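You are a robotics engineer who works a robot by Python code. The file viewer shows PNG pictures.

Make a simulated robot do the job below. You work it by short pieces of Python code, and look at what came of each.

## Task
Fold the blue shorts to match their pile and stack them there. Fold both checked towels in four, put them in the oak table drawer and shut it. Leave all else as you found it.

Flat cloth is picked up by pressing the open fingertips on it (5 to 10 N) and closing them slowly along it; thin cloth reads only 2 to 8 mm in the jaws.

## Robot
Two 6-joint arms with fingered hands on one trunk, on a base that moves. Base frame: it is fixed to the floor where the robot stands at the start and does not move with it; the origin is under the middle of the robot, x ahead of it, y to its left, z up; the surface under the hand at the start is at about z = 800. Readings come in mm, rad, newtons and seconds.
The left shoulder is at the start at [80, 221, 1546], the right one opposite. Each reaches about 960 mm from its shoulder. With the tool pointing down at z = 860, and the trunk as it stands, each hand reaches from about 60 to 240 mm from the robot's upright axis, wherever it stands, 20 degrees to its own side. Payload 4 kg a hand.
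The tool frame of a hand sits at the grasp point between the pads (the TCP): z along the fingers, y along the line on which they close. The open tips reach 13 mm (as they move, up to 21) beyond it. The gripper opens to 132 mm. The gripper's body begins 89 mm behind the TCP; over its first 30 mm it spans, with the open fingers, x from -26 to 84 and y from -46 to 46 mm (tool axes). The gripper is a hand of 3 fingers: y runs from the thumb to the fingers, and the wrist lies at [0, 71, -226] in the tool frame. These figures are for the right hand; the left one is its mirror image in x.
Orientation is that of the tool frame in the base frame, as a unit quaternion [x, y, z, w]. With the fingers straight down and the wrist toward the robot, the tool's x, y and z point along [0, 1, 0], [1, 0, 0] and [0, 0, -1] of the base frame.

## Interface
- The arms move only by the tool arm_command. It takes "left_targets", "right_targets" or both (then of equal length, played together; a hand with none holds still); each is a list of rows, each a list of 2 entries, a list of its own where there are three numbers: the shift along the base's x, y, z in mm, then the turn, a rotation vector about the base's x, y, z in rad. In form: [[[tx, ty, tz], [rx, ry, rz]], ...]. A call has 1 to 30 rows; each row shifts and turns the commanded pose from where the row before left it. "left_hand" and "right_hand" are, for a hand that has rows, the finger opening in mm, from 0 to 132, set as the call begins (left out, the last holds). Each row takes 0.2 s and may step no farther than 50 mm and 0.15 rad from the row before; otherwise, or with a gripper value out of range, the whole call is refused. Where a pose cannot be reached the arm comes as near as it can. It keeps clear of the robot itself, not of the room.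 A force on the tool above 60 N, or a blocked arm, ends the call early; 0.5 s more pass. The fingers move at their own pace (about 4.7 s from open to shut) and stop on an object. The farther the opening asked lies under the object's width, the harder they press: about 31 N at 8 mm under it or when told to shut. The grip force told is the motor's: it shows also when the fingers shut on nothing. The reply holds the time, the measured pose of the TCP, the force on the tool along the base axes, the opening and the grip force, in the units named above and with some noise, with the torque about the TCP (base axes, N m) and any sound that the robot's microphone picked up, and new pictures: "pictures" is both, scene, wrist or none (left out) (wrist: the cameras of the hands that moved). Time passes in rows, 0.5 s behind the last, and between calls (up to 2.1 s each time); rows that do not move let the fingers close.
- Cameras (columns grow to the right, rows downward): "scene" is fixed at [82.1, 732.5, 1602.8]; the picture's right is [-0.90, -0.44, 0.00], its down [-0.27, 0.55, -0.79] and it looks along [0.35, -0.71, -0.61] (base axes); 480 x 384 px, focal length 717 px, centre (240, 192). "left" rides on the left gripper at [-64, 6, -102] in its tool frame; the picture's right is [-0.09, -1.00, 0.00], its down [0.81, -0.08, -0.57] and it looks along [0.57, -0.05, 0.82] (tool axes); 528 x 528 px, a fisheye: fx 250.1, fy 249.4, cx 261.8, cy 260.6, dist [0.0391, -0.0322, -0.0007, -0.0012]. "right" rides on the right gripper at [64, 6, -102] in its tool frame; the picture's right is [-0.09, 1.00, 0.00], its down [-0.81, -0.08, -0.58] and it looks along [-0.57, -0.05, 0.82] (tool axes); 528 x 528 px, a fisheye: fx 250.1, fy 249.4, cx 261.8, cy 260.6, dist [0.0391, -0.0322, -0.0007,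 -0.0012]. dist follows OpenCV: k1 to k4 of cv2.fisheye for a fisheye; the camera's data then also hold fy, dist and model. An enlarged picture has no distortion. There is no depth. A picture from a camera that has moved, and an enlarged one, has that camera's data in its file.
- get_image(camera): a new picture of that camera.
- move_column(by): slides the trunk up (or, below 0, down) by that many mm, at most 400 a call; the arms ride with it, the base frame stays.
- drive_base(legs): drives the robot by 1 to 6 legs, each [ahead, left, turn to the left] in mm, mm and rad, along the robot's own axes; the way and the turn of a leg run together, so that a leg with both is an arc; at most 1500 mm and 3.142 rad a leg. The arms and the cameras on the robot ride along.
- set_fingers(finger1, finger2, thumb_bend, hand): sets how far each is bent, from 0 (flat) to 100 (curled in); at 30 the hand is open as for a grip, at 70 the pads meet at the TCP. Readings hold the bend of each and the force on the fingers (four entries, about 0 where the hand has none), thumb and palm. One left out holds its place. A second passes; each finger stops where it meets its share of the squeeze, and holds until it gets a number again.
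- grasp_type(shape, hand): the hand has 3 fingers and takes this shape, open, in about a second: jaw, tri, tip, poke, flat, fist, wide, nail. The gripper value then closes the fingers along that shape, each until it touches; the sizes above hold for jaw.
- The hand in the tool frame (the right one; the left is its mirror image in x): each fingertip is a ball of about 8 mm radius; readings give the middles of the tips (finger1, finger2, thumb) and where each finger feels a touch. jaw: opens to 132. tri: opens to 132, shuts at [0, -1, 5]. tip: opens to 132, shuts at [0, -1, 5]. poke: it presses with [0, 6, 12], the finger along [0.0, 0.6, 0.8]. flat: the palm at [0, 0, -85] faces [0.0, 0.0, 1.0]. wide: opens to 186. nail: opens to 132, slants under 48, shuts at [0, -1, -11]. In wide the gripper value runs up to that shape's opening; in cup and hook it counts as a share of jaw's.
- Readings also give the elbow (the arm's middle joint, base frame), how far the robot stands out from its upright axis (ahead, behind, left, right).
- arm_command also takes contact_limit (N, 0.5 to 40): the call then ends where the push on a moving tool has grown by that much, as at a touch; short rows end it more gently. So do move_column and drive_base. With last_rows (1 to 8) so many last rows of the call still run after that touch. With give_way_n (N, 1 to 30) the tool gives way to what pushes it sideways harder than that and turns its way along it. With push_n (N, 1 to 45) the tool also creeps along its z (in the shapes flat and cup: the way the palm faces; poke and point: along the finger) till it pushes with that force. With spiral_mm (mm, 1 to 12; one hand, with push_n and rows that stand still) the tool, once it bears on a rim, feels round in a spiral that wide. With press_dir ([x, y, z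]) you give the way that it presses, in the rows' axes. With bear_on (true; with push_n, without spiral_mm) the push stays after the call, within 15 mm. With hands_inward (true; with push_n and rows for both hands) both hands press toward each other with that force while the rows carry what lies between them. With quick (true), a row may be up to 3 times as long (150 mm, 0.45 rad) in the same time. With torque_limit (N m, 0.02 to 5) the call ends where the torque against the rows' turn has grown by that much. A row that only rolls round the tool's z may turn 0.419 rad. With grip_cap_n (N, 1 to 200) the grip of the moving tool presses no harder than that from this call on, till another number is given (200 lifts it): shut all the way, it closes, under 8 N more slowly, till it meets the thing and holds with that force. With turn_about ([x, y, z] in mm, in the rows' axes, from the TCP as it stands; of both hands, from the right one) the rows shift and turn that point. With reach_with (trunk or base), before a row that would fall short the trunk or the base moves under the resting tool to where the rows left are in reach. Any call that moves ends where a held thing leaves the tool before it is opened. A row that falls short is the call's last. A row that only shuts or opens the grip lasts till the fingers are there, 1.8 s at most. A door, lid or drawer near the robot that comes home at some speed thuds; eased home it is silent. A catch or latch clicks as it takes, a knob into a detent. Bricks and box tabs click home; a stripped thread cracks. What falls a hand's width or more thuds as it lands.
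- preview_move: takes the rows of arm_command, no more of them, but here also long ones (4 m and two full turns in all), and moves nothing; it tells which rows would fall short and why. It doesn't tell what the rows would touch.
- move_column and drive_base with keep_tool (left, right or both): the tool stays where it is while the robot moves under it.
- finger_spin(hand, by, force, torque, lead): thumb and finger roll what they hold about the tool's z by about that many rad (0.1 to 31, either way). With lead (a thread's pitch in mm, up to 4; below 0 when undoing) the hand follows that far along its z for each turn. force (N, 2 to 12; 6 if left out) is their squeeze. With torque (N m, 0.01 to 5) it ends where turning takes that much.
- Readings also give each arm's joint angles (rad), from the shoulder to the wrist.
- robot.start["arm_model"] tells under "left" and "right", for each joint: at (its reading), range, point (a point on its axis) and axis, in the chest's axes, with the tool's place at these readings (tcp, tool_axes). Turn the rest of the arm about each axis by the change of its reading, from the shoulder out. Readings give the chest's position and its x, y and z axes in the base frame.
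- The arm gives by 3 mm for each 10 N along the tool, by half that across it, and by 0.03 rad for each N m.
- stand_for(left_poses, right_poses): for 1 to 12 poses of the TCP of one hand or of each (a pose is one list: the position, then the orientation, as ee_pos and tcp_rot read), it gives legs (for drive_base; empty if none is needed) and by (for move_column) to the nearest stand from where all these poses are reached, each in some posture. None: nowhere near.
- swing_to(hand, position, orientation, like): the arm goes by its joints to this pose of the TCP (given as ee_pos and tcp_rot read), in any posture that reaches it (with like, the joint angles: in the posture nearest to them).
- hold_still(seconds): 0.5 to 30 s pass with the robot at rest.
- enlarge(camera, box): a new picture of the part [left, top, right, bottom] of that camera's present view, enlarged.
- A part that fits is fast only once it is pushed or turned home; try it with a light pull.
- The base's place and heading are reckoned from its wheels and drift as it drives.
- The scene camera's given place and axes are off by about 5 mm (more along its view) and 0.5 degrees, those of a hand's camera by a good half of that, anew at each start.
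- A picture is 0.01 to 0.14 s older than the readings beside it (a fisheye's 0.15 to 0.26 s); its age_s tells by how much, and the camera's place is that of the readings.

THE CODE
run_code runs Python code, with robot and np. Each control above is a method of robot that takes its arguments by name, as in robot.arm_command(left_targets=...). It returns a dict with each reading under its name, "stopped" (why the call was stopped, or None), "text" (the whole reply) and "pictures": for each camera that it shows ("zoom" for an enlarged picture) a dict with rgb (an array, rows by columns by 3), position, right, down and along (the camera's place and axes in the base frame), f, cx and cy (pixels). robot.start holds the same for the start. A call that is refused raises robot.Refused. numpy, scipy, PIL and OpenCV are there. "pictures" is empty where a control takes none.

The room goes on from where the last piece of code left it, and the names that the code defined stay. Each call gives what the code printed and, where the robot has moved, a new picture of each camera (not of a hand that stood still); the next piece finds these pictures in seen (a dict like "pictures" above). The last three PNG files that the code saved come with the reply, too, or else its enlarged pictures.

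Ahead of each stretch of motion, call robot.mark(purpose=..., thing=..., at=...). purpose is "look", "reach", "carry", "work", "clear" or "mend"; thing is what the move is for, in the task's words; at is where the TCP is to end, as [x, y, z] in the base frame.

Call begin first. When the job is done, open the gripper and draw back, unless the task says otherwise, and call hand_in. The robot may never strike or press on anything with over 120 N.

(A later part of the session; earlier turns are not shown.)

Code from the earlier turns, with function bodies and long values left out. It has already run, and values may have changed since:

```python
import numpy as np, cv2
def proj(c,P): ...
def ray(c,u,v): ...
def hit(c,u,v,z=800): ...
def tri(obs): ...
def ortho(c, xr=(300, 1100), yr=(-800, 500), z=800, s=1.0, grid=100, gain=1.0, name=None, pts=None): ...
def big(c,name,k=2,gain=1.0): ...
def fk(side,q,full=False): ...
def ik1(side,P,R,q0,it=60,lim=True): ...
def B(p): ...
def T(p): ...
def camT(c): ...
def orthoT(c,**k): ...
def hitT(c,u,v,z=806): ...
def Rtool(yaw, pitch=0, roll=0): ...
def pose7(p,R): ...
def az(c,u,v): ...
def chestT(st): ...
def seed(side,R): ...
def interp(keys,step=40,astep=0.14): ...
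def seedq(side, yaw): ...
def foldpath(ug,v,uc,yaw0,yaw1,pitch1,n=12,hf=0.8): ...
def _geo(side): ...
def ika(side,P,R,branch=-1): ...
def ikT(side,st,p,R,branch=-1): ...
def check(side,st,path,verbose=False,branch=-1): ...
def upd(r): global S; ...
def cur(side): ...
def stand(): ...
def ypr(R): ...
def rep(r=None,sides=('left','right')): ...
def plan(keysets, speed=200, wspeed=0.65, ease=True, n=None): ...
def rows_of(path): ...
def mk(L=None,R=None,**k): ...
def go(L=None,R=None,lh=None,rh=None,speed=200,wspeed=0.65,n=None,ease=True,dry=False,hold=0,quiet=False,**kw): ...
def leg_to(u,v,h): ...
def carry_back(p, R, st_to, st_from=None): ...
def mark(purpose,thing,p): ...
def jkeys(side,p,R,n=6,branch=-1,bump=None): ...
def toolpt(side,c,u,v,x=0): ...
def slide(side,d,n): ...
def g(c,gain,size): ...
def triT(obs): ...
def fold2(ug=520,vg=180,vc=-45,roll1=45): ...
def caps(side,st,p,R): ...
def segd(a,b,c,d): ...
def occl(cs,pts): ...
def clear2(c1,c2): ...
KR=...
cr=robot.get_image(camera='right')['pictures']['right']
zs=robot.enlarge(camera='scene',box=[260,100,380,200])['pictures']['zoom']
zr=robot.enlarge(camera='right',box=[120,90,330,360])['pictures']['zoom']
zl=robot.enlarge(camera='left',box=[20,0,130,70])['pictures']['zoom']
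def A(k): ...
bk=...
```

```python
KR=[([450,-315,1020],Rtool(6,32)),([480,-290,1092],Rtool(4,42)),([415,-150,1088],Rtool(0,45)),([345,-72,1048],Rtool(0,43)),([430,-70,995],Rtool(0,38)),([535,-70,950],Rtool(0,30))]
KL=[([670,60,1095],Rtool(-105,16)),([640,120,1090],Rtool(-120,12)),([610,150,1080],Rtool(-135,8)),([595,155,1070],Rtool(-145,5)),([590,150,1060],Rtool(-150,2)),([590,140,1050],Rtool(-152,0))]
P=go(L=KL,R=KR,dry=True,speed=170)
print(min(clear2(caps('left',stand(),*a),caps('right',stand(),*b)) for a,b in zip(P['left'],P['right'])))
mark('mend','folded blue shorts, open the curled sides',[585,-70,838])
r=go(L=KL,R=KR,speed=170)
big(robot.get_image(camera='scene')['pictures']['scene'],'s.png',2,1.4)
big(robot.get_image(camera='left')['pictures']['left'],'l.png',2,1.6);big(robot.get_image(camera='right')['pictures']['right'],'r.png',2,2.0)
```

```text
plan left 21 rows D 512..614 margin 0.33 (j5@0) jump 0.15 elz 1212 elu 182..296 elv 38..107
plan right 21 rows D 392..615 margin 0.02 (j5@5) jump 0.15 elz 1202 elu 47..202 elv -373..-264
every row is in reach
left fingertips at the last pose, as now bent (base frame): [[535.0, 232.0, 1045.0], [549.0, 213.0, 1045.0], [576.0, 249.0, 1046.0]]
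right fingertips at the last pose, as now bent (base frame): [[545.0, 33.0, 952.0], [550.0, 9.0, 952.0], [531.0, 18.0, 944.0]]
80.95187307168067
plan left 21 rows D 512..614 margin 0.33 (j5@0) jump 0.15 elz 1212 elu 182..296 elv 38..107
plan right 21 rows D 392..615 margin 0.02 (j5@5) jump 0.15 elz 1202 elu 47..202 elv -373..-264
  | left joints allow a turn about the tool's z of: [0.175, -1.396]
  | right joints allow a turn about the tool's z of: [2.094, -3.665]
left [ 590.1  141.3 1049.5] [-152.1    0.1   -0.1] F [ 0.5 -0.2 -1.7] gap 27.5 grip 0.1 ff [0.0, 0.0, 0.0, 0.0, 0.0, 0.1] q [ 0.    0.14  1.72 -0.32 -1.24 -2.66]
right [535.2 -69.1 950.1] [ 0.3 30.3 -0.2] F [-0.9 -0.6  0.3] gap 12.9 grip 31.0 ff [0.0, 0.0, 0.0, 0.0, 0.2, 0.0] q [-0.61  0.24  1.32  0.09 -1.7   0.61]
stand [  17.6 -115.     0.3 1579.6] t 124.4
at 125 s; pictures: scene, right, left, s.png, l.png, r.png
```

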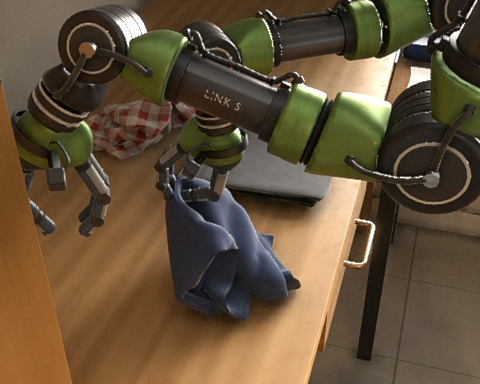

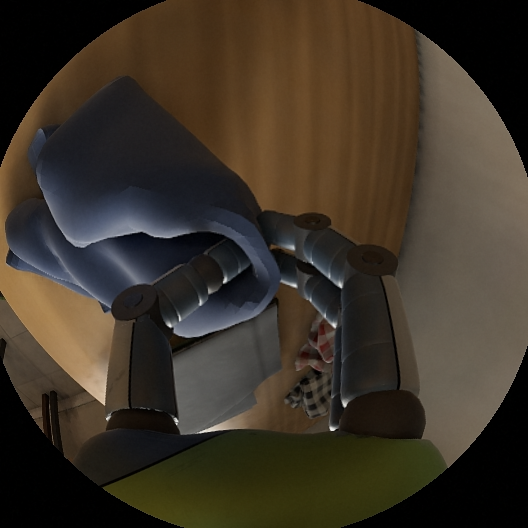

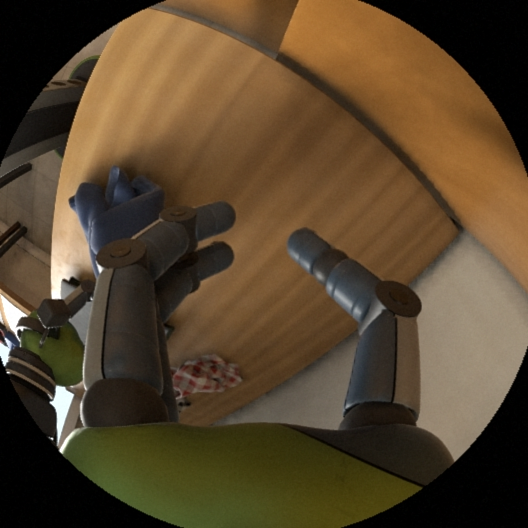

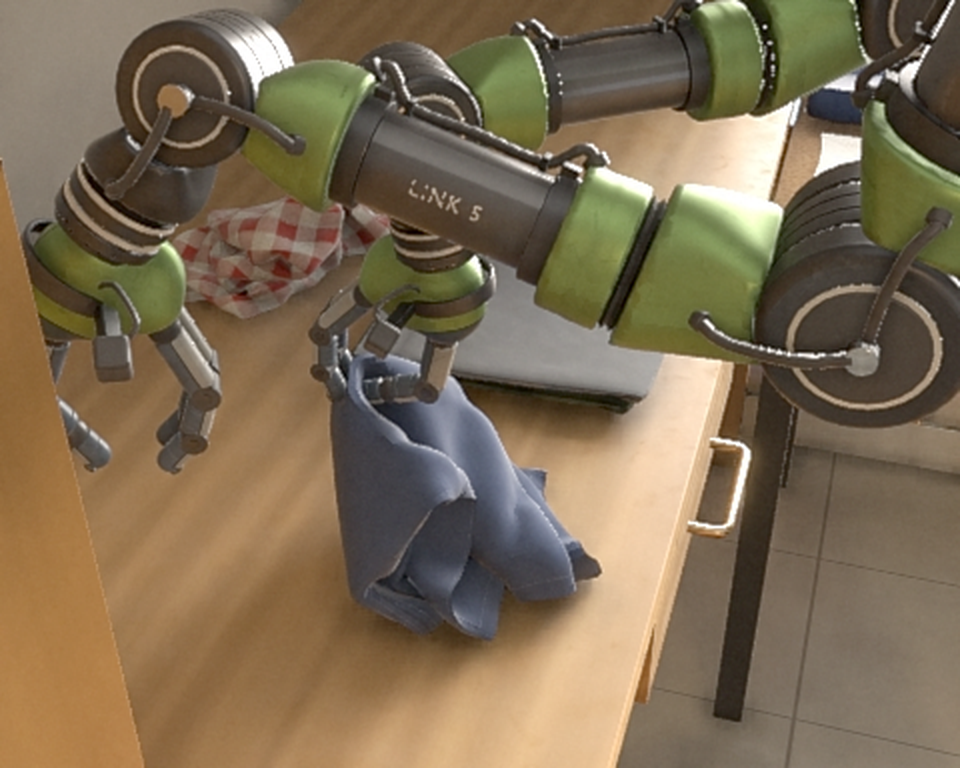

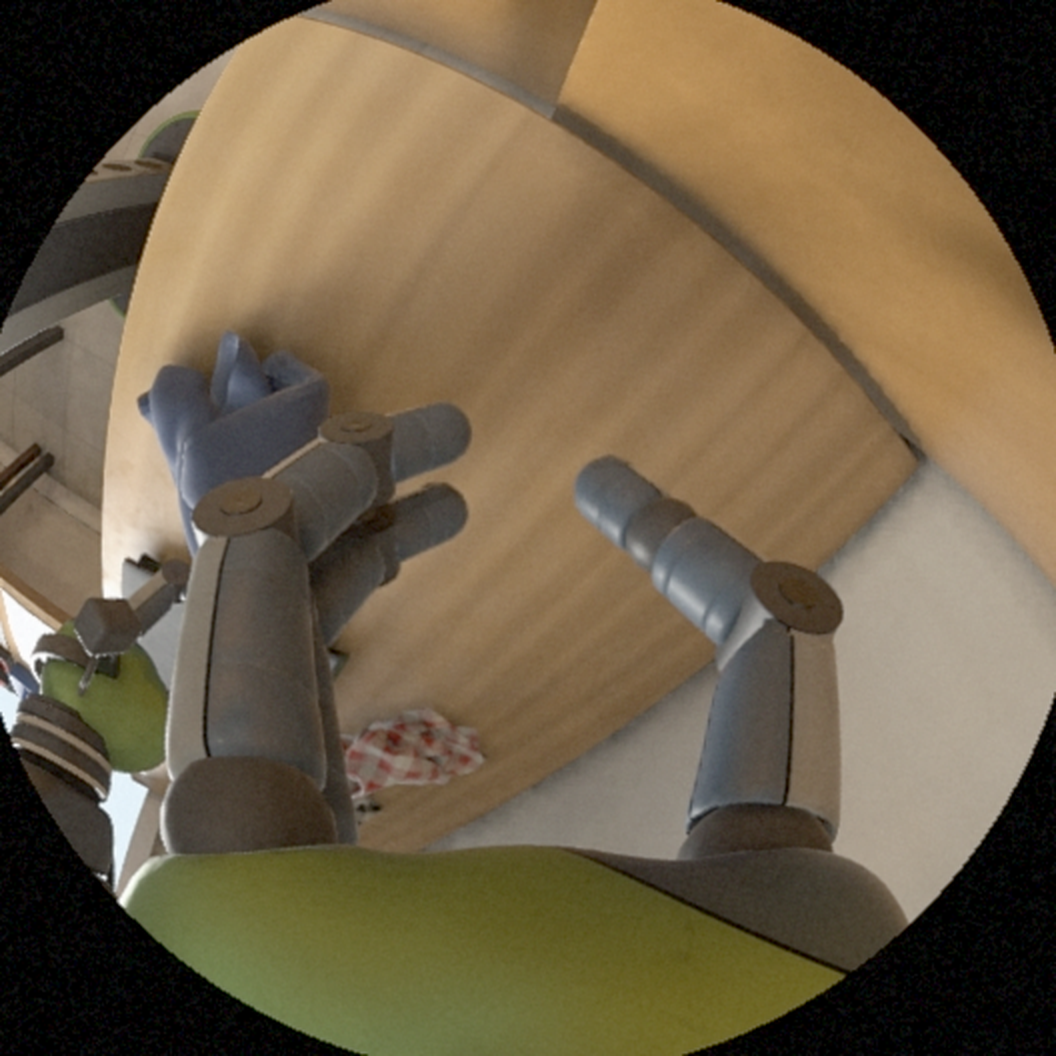

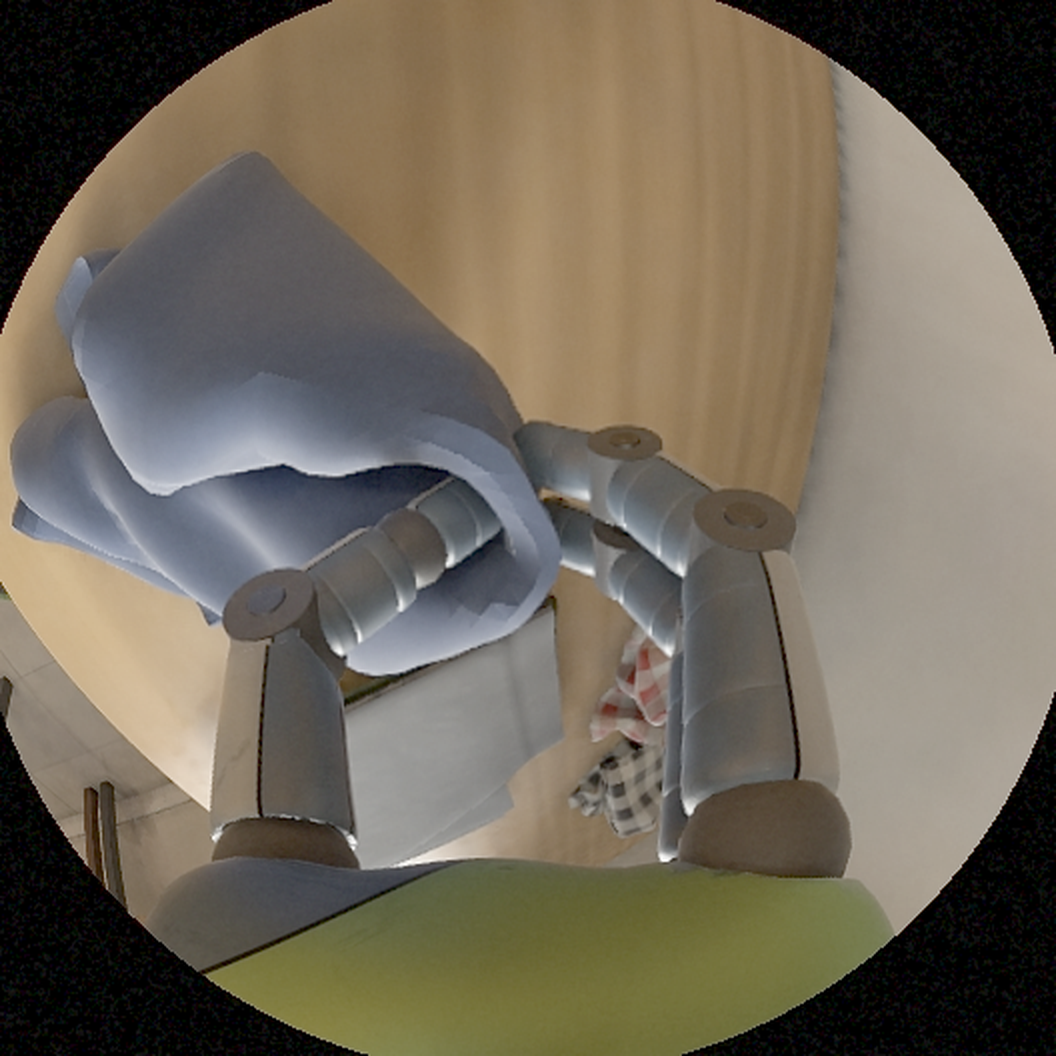

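```python
zs=robot.enlarge(camera='scene',box=[145,165,335,325])['pictures']['zoom']; big(zs,'z1.png',2,1.7)
zr=robot.enlarge(camera='right',box=[0,70,300,350])['pictures']['zoom']; big(zr,'r.png',2,2.2)
zl=robot.enlarge(camera='left',box=[55,150,185,290])['pictures']['zoom']; big(zl,'l.png',2,1.8)
sc=robot.get_image(camera='scene')['pictures']['scene']; cr=robot.get_image(camera='right')['pictures']['right']
print('corner',triT([(sc,473/2,495/2),(cr,160/2,492/2)]))
print('side kink',triT([(sc,358/2,600/2),(cr,245/2,153/2)]))
print('fold kink',triT([(sc,412/2,445/2),(cr,285/2,462/2)]))
print('outer hem',triT([(sc,598/2,572/2),(cr,15/2,522/2)]))
```

```text
corner (array([440.1, -63.6, 876.7]), array([0.6, 0.6]))
side kink (array([496.4,  37.1, 846.1]), array([0.5, 0.5]))
fold kink (array([484.6, -51.9, 923.8]), array([0.8, 0.8]))
outer hem (array([342.1, -67.6, 818.5]), array([0.5, 0.5]))
at 125 s; pictures: z1.png, r.png, l.png
```

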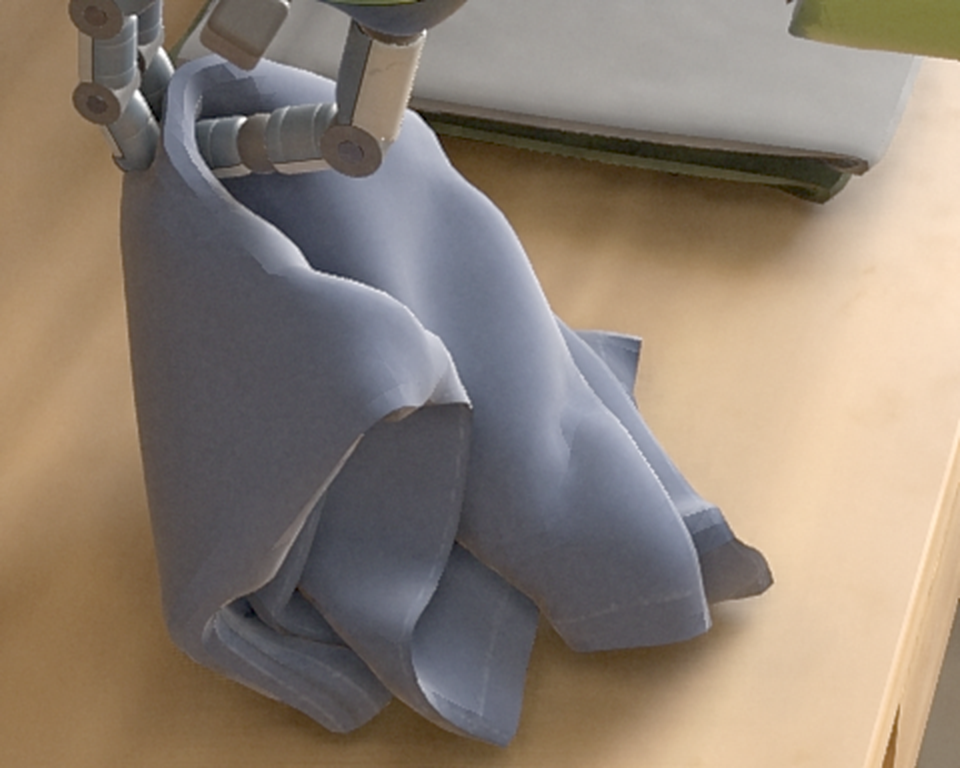

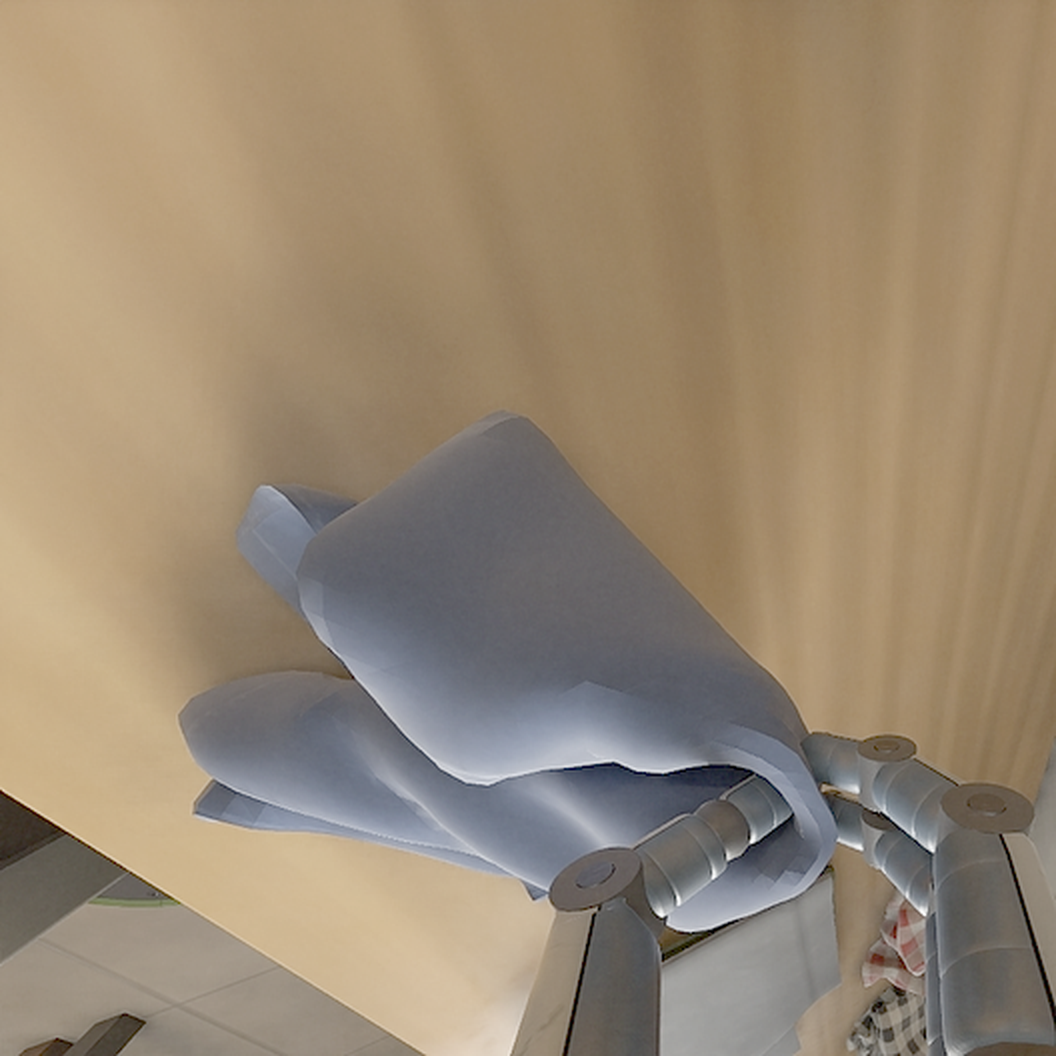

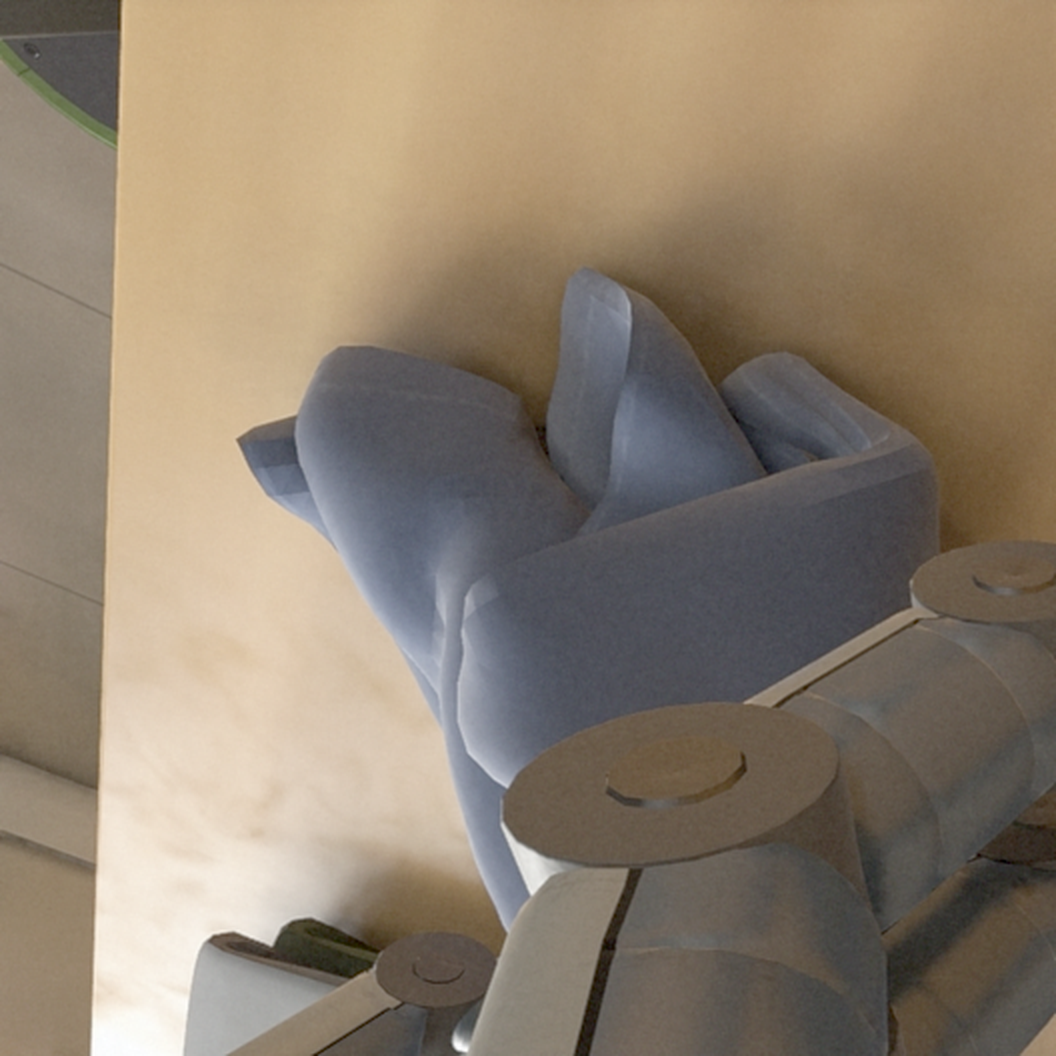

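```python
r=go(R=[([580,-70,960],Rtool(0,30))],speed=100,quiet=True)
r=upd(robot.move_column(by=-105)); rep(r)
K=[([610,-70,840],Rtool(0,24)),([628,-70,828],Rtool(0,20))]
P=go(R=K,dry=True,speed=80)
r=go(R=K,speed=80)
zs=robot.enlarge(camera='scene',box=[100,165,335,353])['pictures']['zoom']; big(zs,'z1.png',2,1.7)
big(robot.get_image(camera='left')['pictures']['left'],'l.png',2,1.6);big(robot.get_image(camera='right')['pictures']['right'],'r.png',2,2.0)
```

```text
| right joints allow a turn about the tool's z of: [2.269, -3.665]
right [580.  -70.8 960.1] [-0.5 30.1  0. ] F [-0.6 -0.6 -0.6] gap 12.9 grip 31.2 ff [0.0, 0.1, 0.0, 0.0, 0.1, 0.0] q [-0.55  0.34  1.2   0.09 -1.69  0.56]
stand [  17.6 -115.     0.3 1579.6] t 126.8
left [590.2 139.7 945.7] [-152.1    0.1   -0.1] F [ 0.9  0.1 -0.3] gap 27.5 grip 0.1 ff [0.0, 0.0, 0.0, 0.0, 0.0, 0.1] q [ 0.    0.14  1.72 -0.32 -1.24 -2.65]
right [579.7 -70.6 856.2] [-0.6 30.2 -0.1] F [ 0.6 -0.9  3. ] gap 12.9 grip 30.6 ff [0.0, 0.0, 0.0, 0.0, 0.1, 0.1] q [-0.55  0.34  1.2   0.09 -1.69  0.56]
stand [  17.6 -115.     0.3 1474.7] t 128.9
plan right 5 rows D 637..713 margin 0.33 (j5@0) jump 0.21 elz 1135 elu 237..343 elv -250..-210
every row is in reach
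right fingertips at the last pose, as now bent (base frame): [[637.0, 48.0, 827.0], [643.0, 24.0, 826.0], [622.0, 33.0, 823.0]]
plan right 5 rows D 637..713 margin 0.33 (j5@0) jump 0.21 elz 1135 elu 237..343 elv -250..-210
  | right joints allow a turn about the tool's z of: [2.443, -0.349]
right [628.1 -69.7 827.9] [ 0.1 19.5 -0. ] F [-2.4 -0.3  6.4] gap 12.9 grip 30.8 ff [0.0, 0.0, 0.0, 0.0, 0.0, 0.1] q [-0.47  0.71  0.52  0.16 -1.55  0.44]
stand [  17.5 -115.     0.3 1474.7] t 130.8
at 133 s; pictures: scene, right, left, z1.png, l.png, r.png
```

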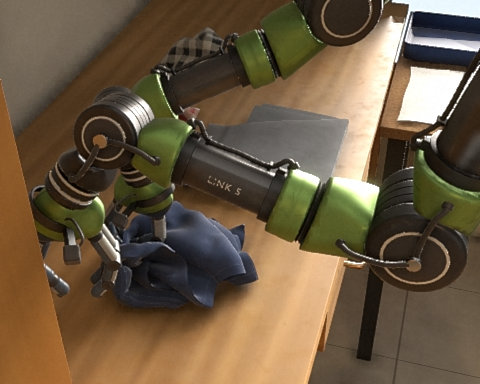

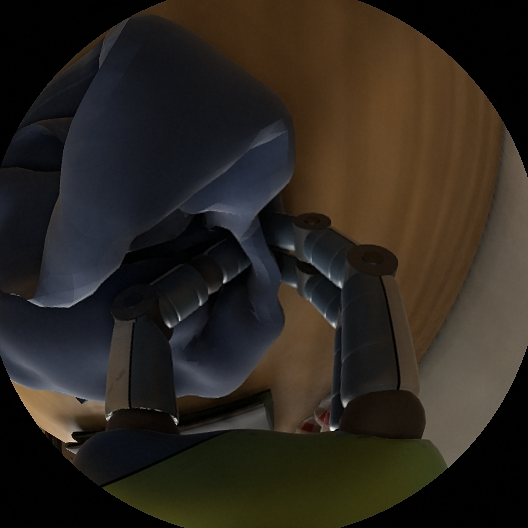

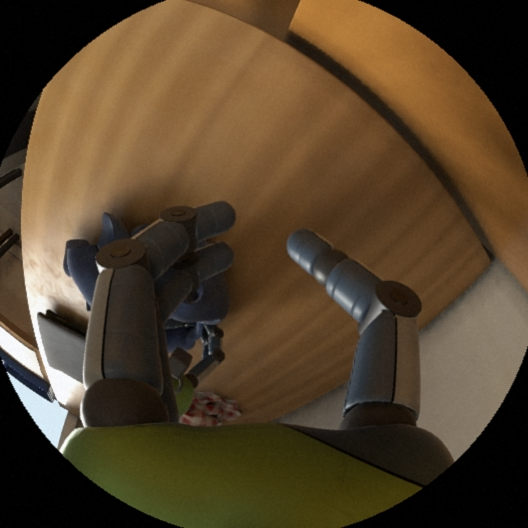

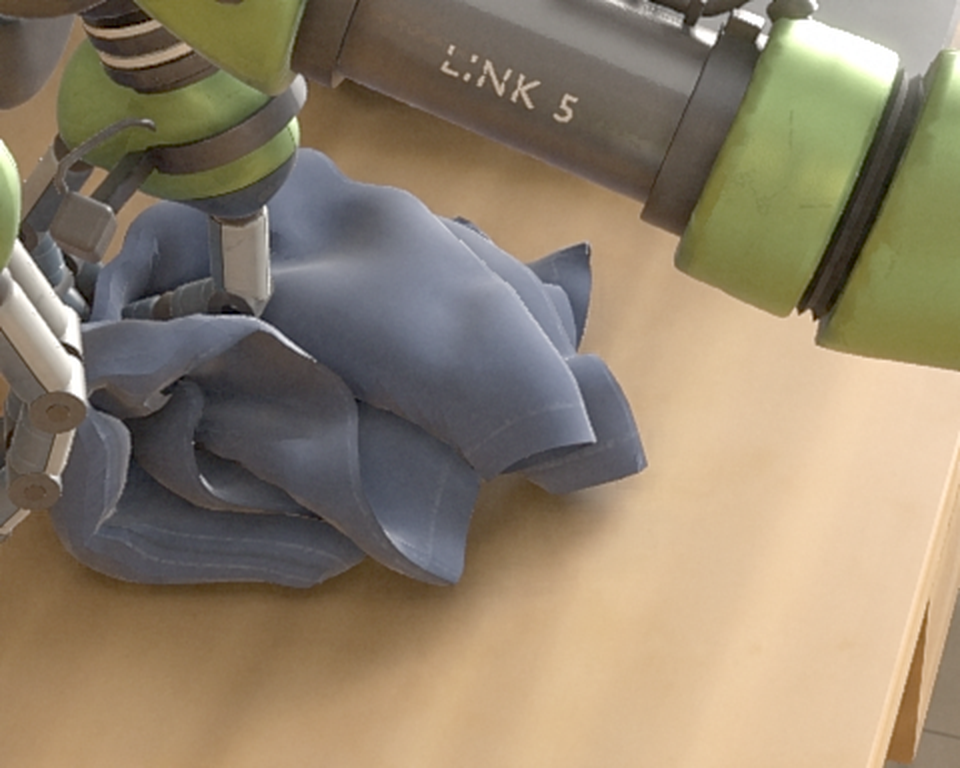

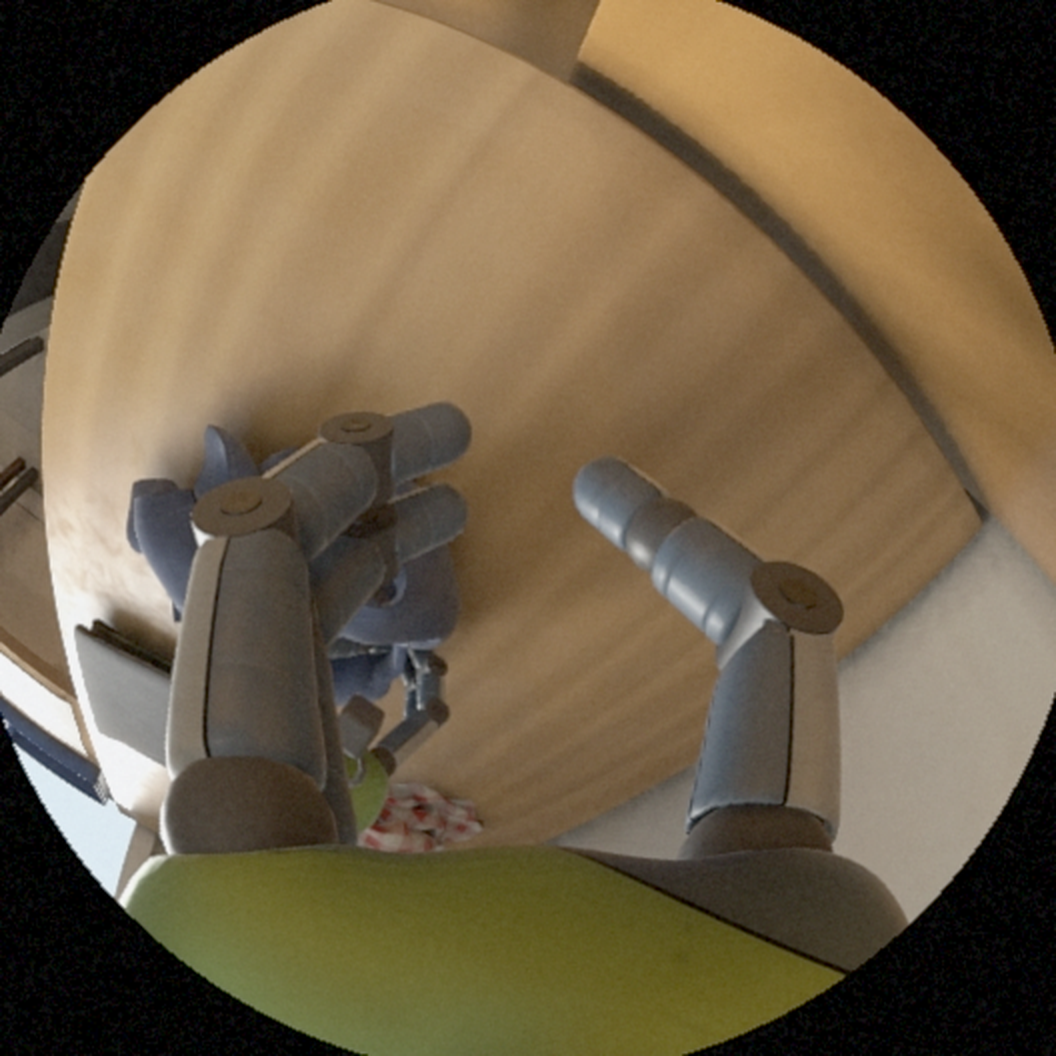

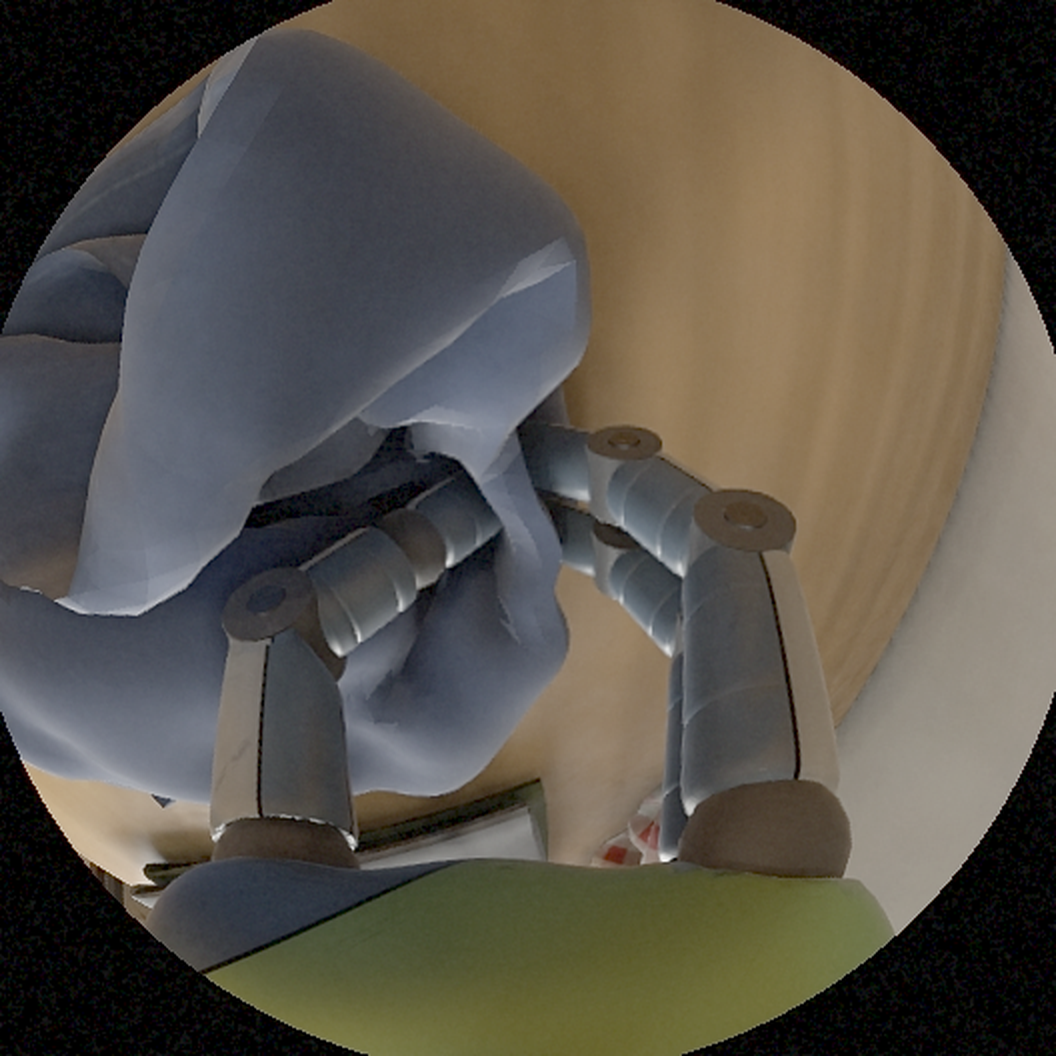

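```python
mark('clear','folded blue shorts',[590,-130,1000])
r=go(R=[([629,-70,836],None)],rh=40,n=4,ease=False,quiet=True)
K=[([630,-75,900],Rtool(5,22)),([590,-130,985],Rtool(50,18))]
P=go(R=K,dry=True)
r=go(R=K,speed=150)
zs=robot.enlarge(camera='scene',box=[90,175,280,327])['pictures']['zoom']; big(zs,'z1.png',2,1.7)
big(robot.get_image(camera='left')['pictures']['left'],'l.png',2,1.6);big(robot.get_image(camera='right')['pictures']['right'],'r.png',2,2.0)
```

```text
| right joints allow a turn about the tool's z of: [2.443, -3.491]
right [630.2 -69.8 835.6] [ 0.1 19.7  0.1] F [ 2.  -0.7  4. ] gap 45.2 grip 0.1 ff [0.0, 0.1, 0.0, 0.0, 0.0, 0.1] q [-0.47  0.7   0.58  0.16 -1.59  0.45]
stand [  17.6 -115.     0.3 1474.7] t 134.4
plan right 9 rows D 594..712 margin -0.21 (j5@8) jump 0.22 elz 1152 elu 267..342 elv -241..-212
right hand would fall short: row 4, 5, 6, 7, 8, 9 (row 4: joint 5 at its end (1 is at the shoulder); short by 4.0 mm and 0.017 rad; the last pose is in reach with the trunk moved by 100.0 mm; with reach_with the robot looks for a place from which the rows are in reach)
right fingertips at the last pose, as now bent (base frame): [[608.0, 0.0, 982.0], [627.0, -13.0, 988.0], [588.0, -60.0, 974.0]]
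plan right 10 rows D 594..712 margin -0.21 (j5@10) jump 0.19 elz 1152 elu 267..342 elv -241..-212
  | right hand out of reach, approached as far as the arm can: row 5 (row 5: joint 5 at its end (1 is at the shoulder); short by 5.0 mm and 0.035 rad)
  | right joints allow a turn about the tool's z of: [2.793, 0.0]
right [625.2 -84.6 932.7] [19.1 20.8  0.5] F [-0.2 -0.1  0.3] gap 41.5 grip 0.1 ff [0.0, 0.0, 0.0, 0.0, 0.0, 0.0] q [-0.49  0.56  1.1  -0.03 -2.02  0.2 ]
stand [  17.6 -115.     0.3 1474.6] t 136.5
at 136 s; pictures: scene, right, z1.png, l.png, r.png
```

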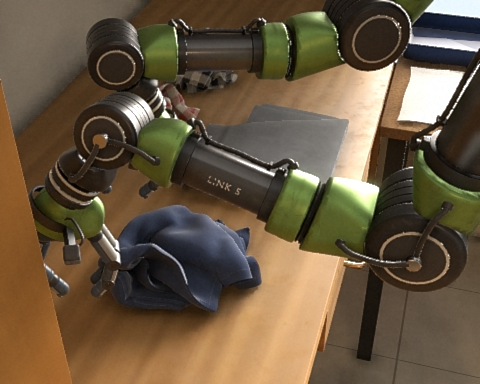

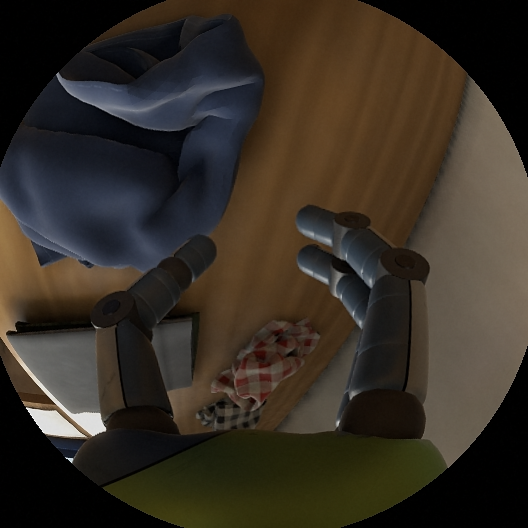

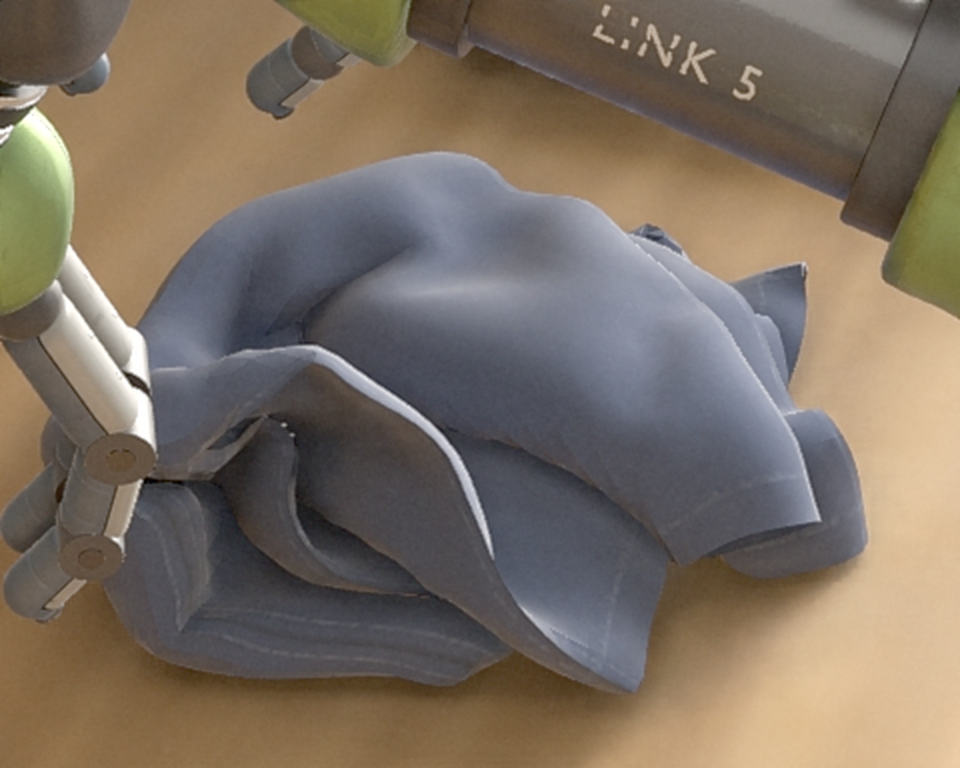

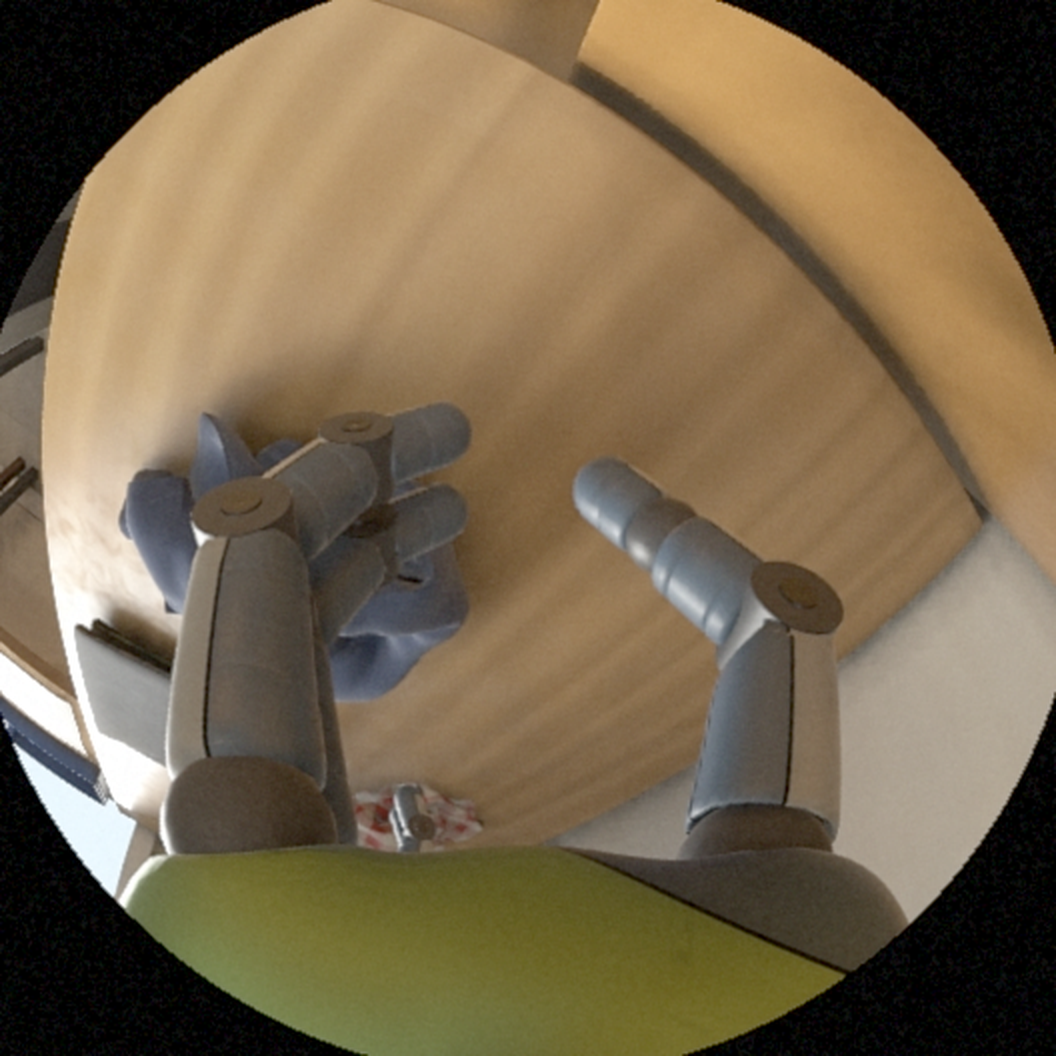

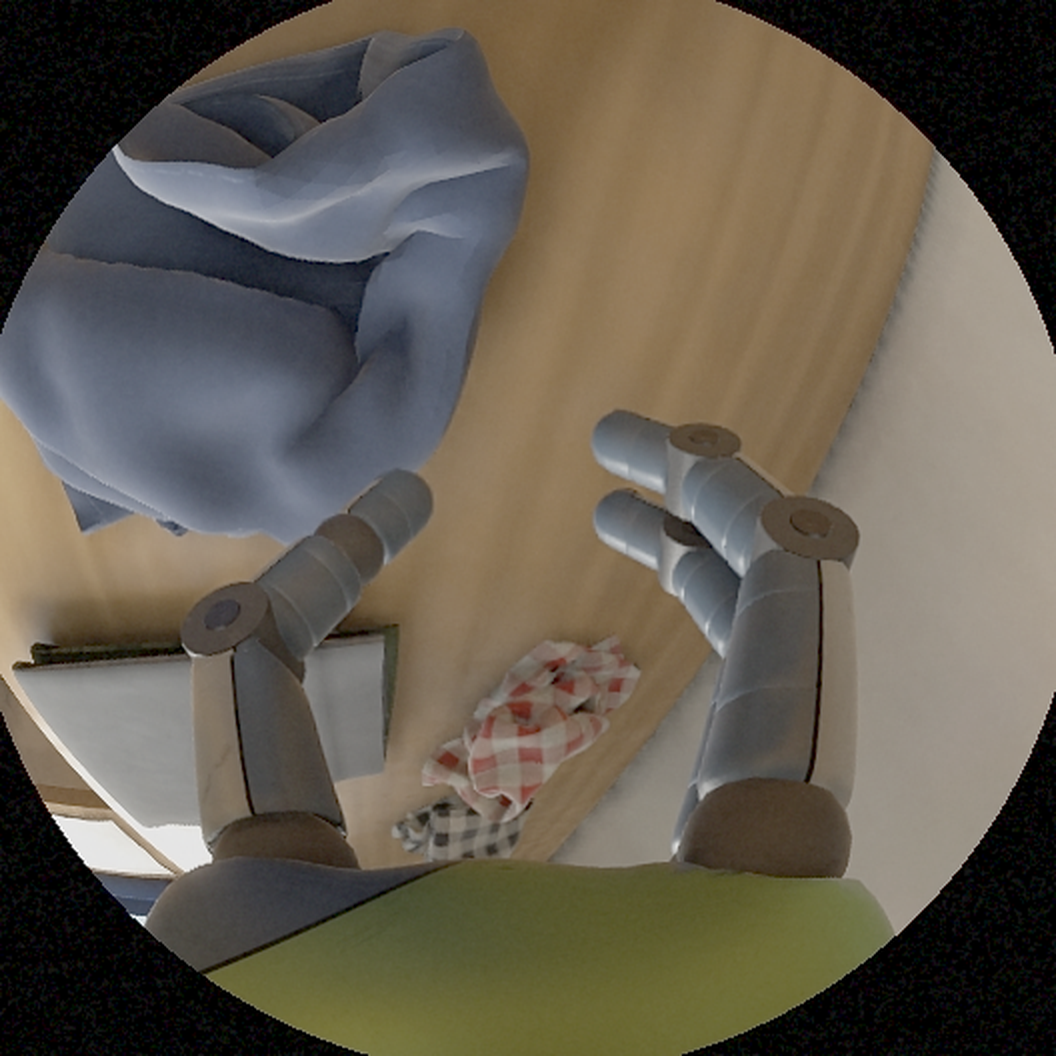

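```python
KR=jkeys('right',np.array([520,-190,940.]),Rtool(140,10),n=5,bump=[0,0,0,0,0,0.12,0])
pl,Rl=cur('left')
KL=[(pl+(np.array([530,70,945])-pl)*t,Rtool(-152+52*t,5*t)) for t in (0.2,0.4,0.6,0.8,1)]
for k in KR: print(np.round(k[0]),ypr(k[1]))
P=go(L=KL,R=KR,dry=True,wspeed=0.7)
print(min(clear2(caps('left',stand(),*a),caps('right',stand(),*b)) for a,b in zip(P['left'],P['right'])))
```

```text
[636. -68. 928.] [44.6 28.4 15.2]
[625. -65. 930.] [74.9 28.5 24.9]
[595. -85. 929.] [101.2  22.2  24.7]
[ 558. -128.  929.] [121.4  14.6  15.4]
[ 520. -190.  940.] [139.6  10.   -0. ]
plan left 18 rows D 516..528 margin 0.23 (j5@18) jump 0.07 elz 1105 elu 170..188 elv 85..105
plan right 18 rows D 499..654 margin -0.00 (j5@0) jump 0.13 elz 1100 elu 133..304 elv -315..-226
every row is in reach
left fingertips at the last pose, as now bent (base frame): [[499.0, 135.0, 939.0], [523.0, 135.0, 941.0], [512.0, 178.0, 941.0]]
right fingertips at the last pose, as now bent (base frame): [[514.0, -97.0, 929.0], [527.0, -77.0, 932.0], [570.0, -117.0, 940.0]]
40.31786871767221
at 136 s; pictures: scene
```

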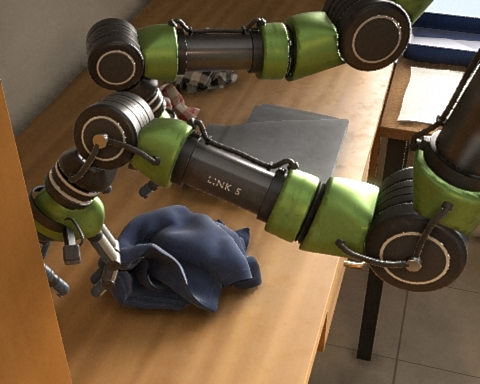

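```python
Z0=zs; CR0=robot.get_image(camera='right')['pictures']['right']
mark('reach','blue shorts, ends of the fold',[520,-190,940])
r=go(L=KL,R=KR,lh=44,wspeed=0.7)
CL1=robot.get_image(camera='left')['pictures']['left']; CR1=robot.get_image(camera='right')['pictures']['right']
big(CL1,'l.png',2,1.7); big(CR1,'r.png',2,2.0)
```

```text
plan left 18 rows D 516..528 margin 0.23 (j5@18) jump 0.07 elz 1105 elu 170..188 elv 85..105
plan right 18 rows D 499..654 margin -0.00 (j5@0) jump 0.13 elz 1100 elu 133..304 elv -315..-226
  | left joints allow a turn about the tool's z of: [1.222, -0.349]
  | right joints allow a turn about the tool's z of: [0.873, -0.873]
left [529.9  69.6 945.1] [-99.9   4.4   0.1] F [ 0.3  0.6 -1.2] gap 44.5 grip 0.1 ff [0.1, 0.0, 0.0, 0.1, 0.1, 0.2] q [-0.26  0.11  1.76 -0.74 -1.79 -1.66]
right [ 519.8 -190.2  939.6] [139.6   9.8   0.3] F [-0.  -0.3  1.1] gap 41.5 grip 0.1 ff [0.1, 0.1, 0.0, 0.0, 0.0, 0.0] q [-0.52  0.    1.83 -0.74 -1.43 -1.92]
stand [  17.6 -115.     0.3 1474.6] t 140.7
at 141 s; pictures: scene, right, left, l.png, r.png
```

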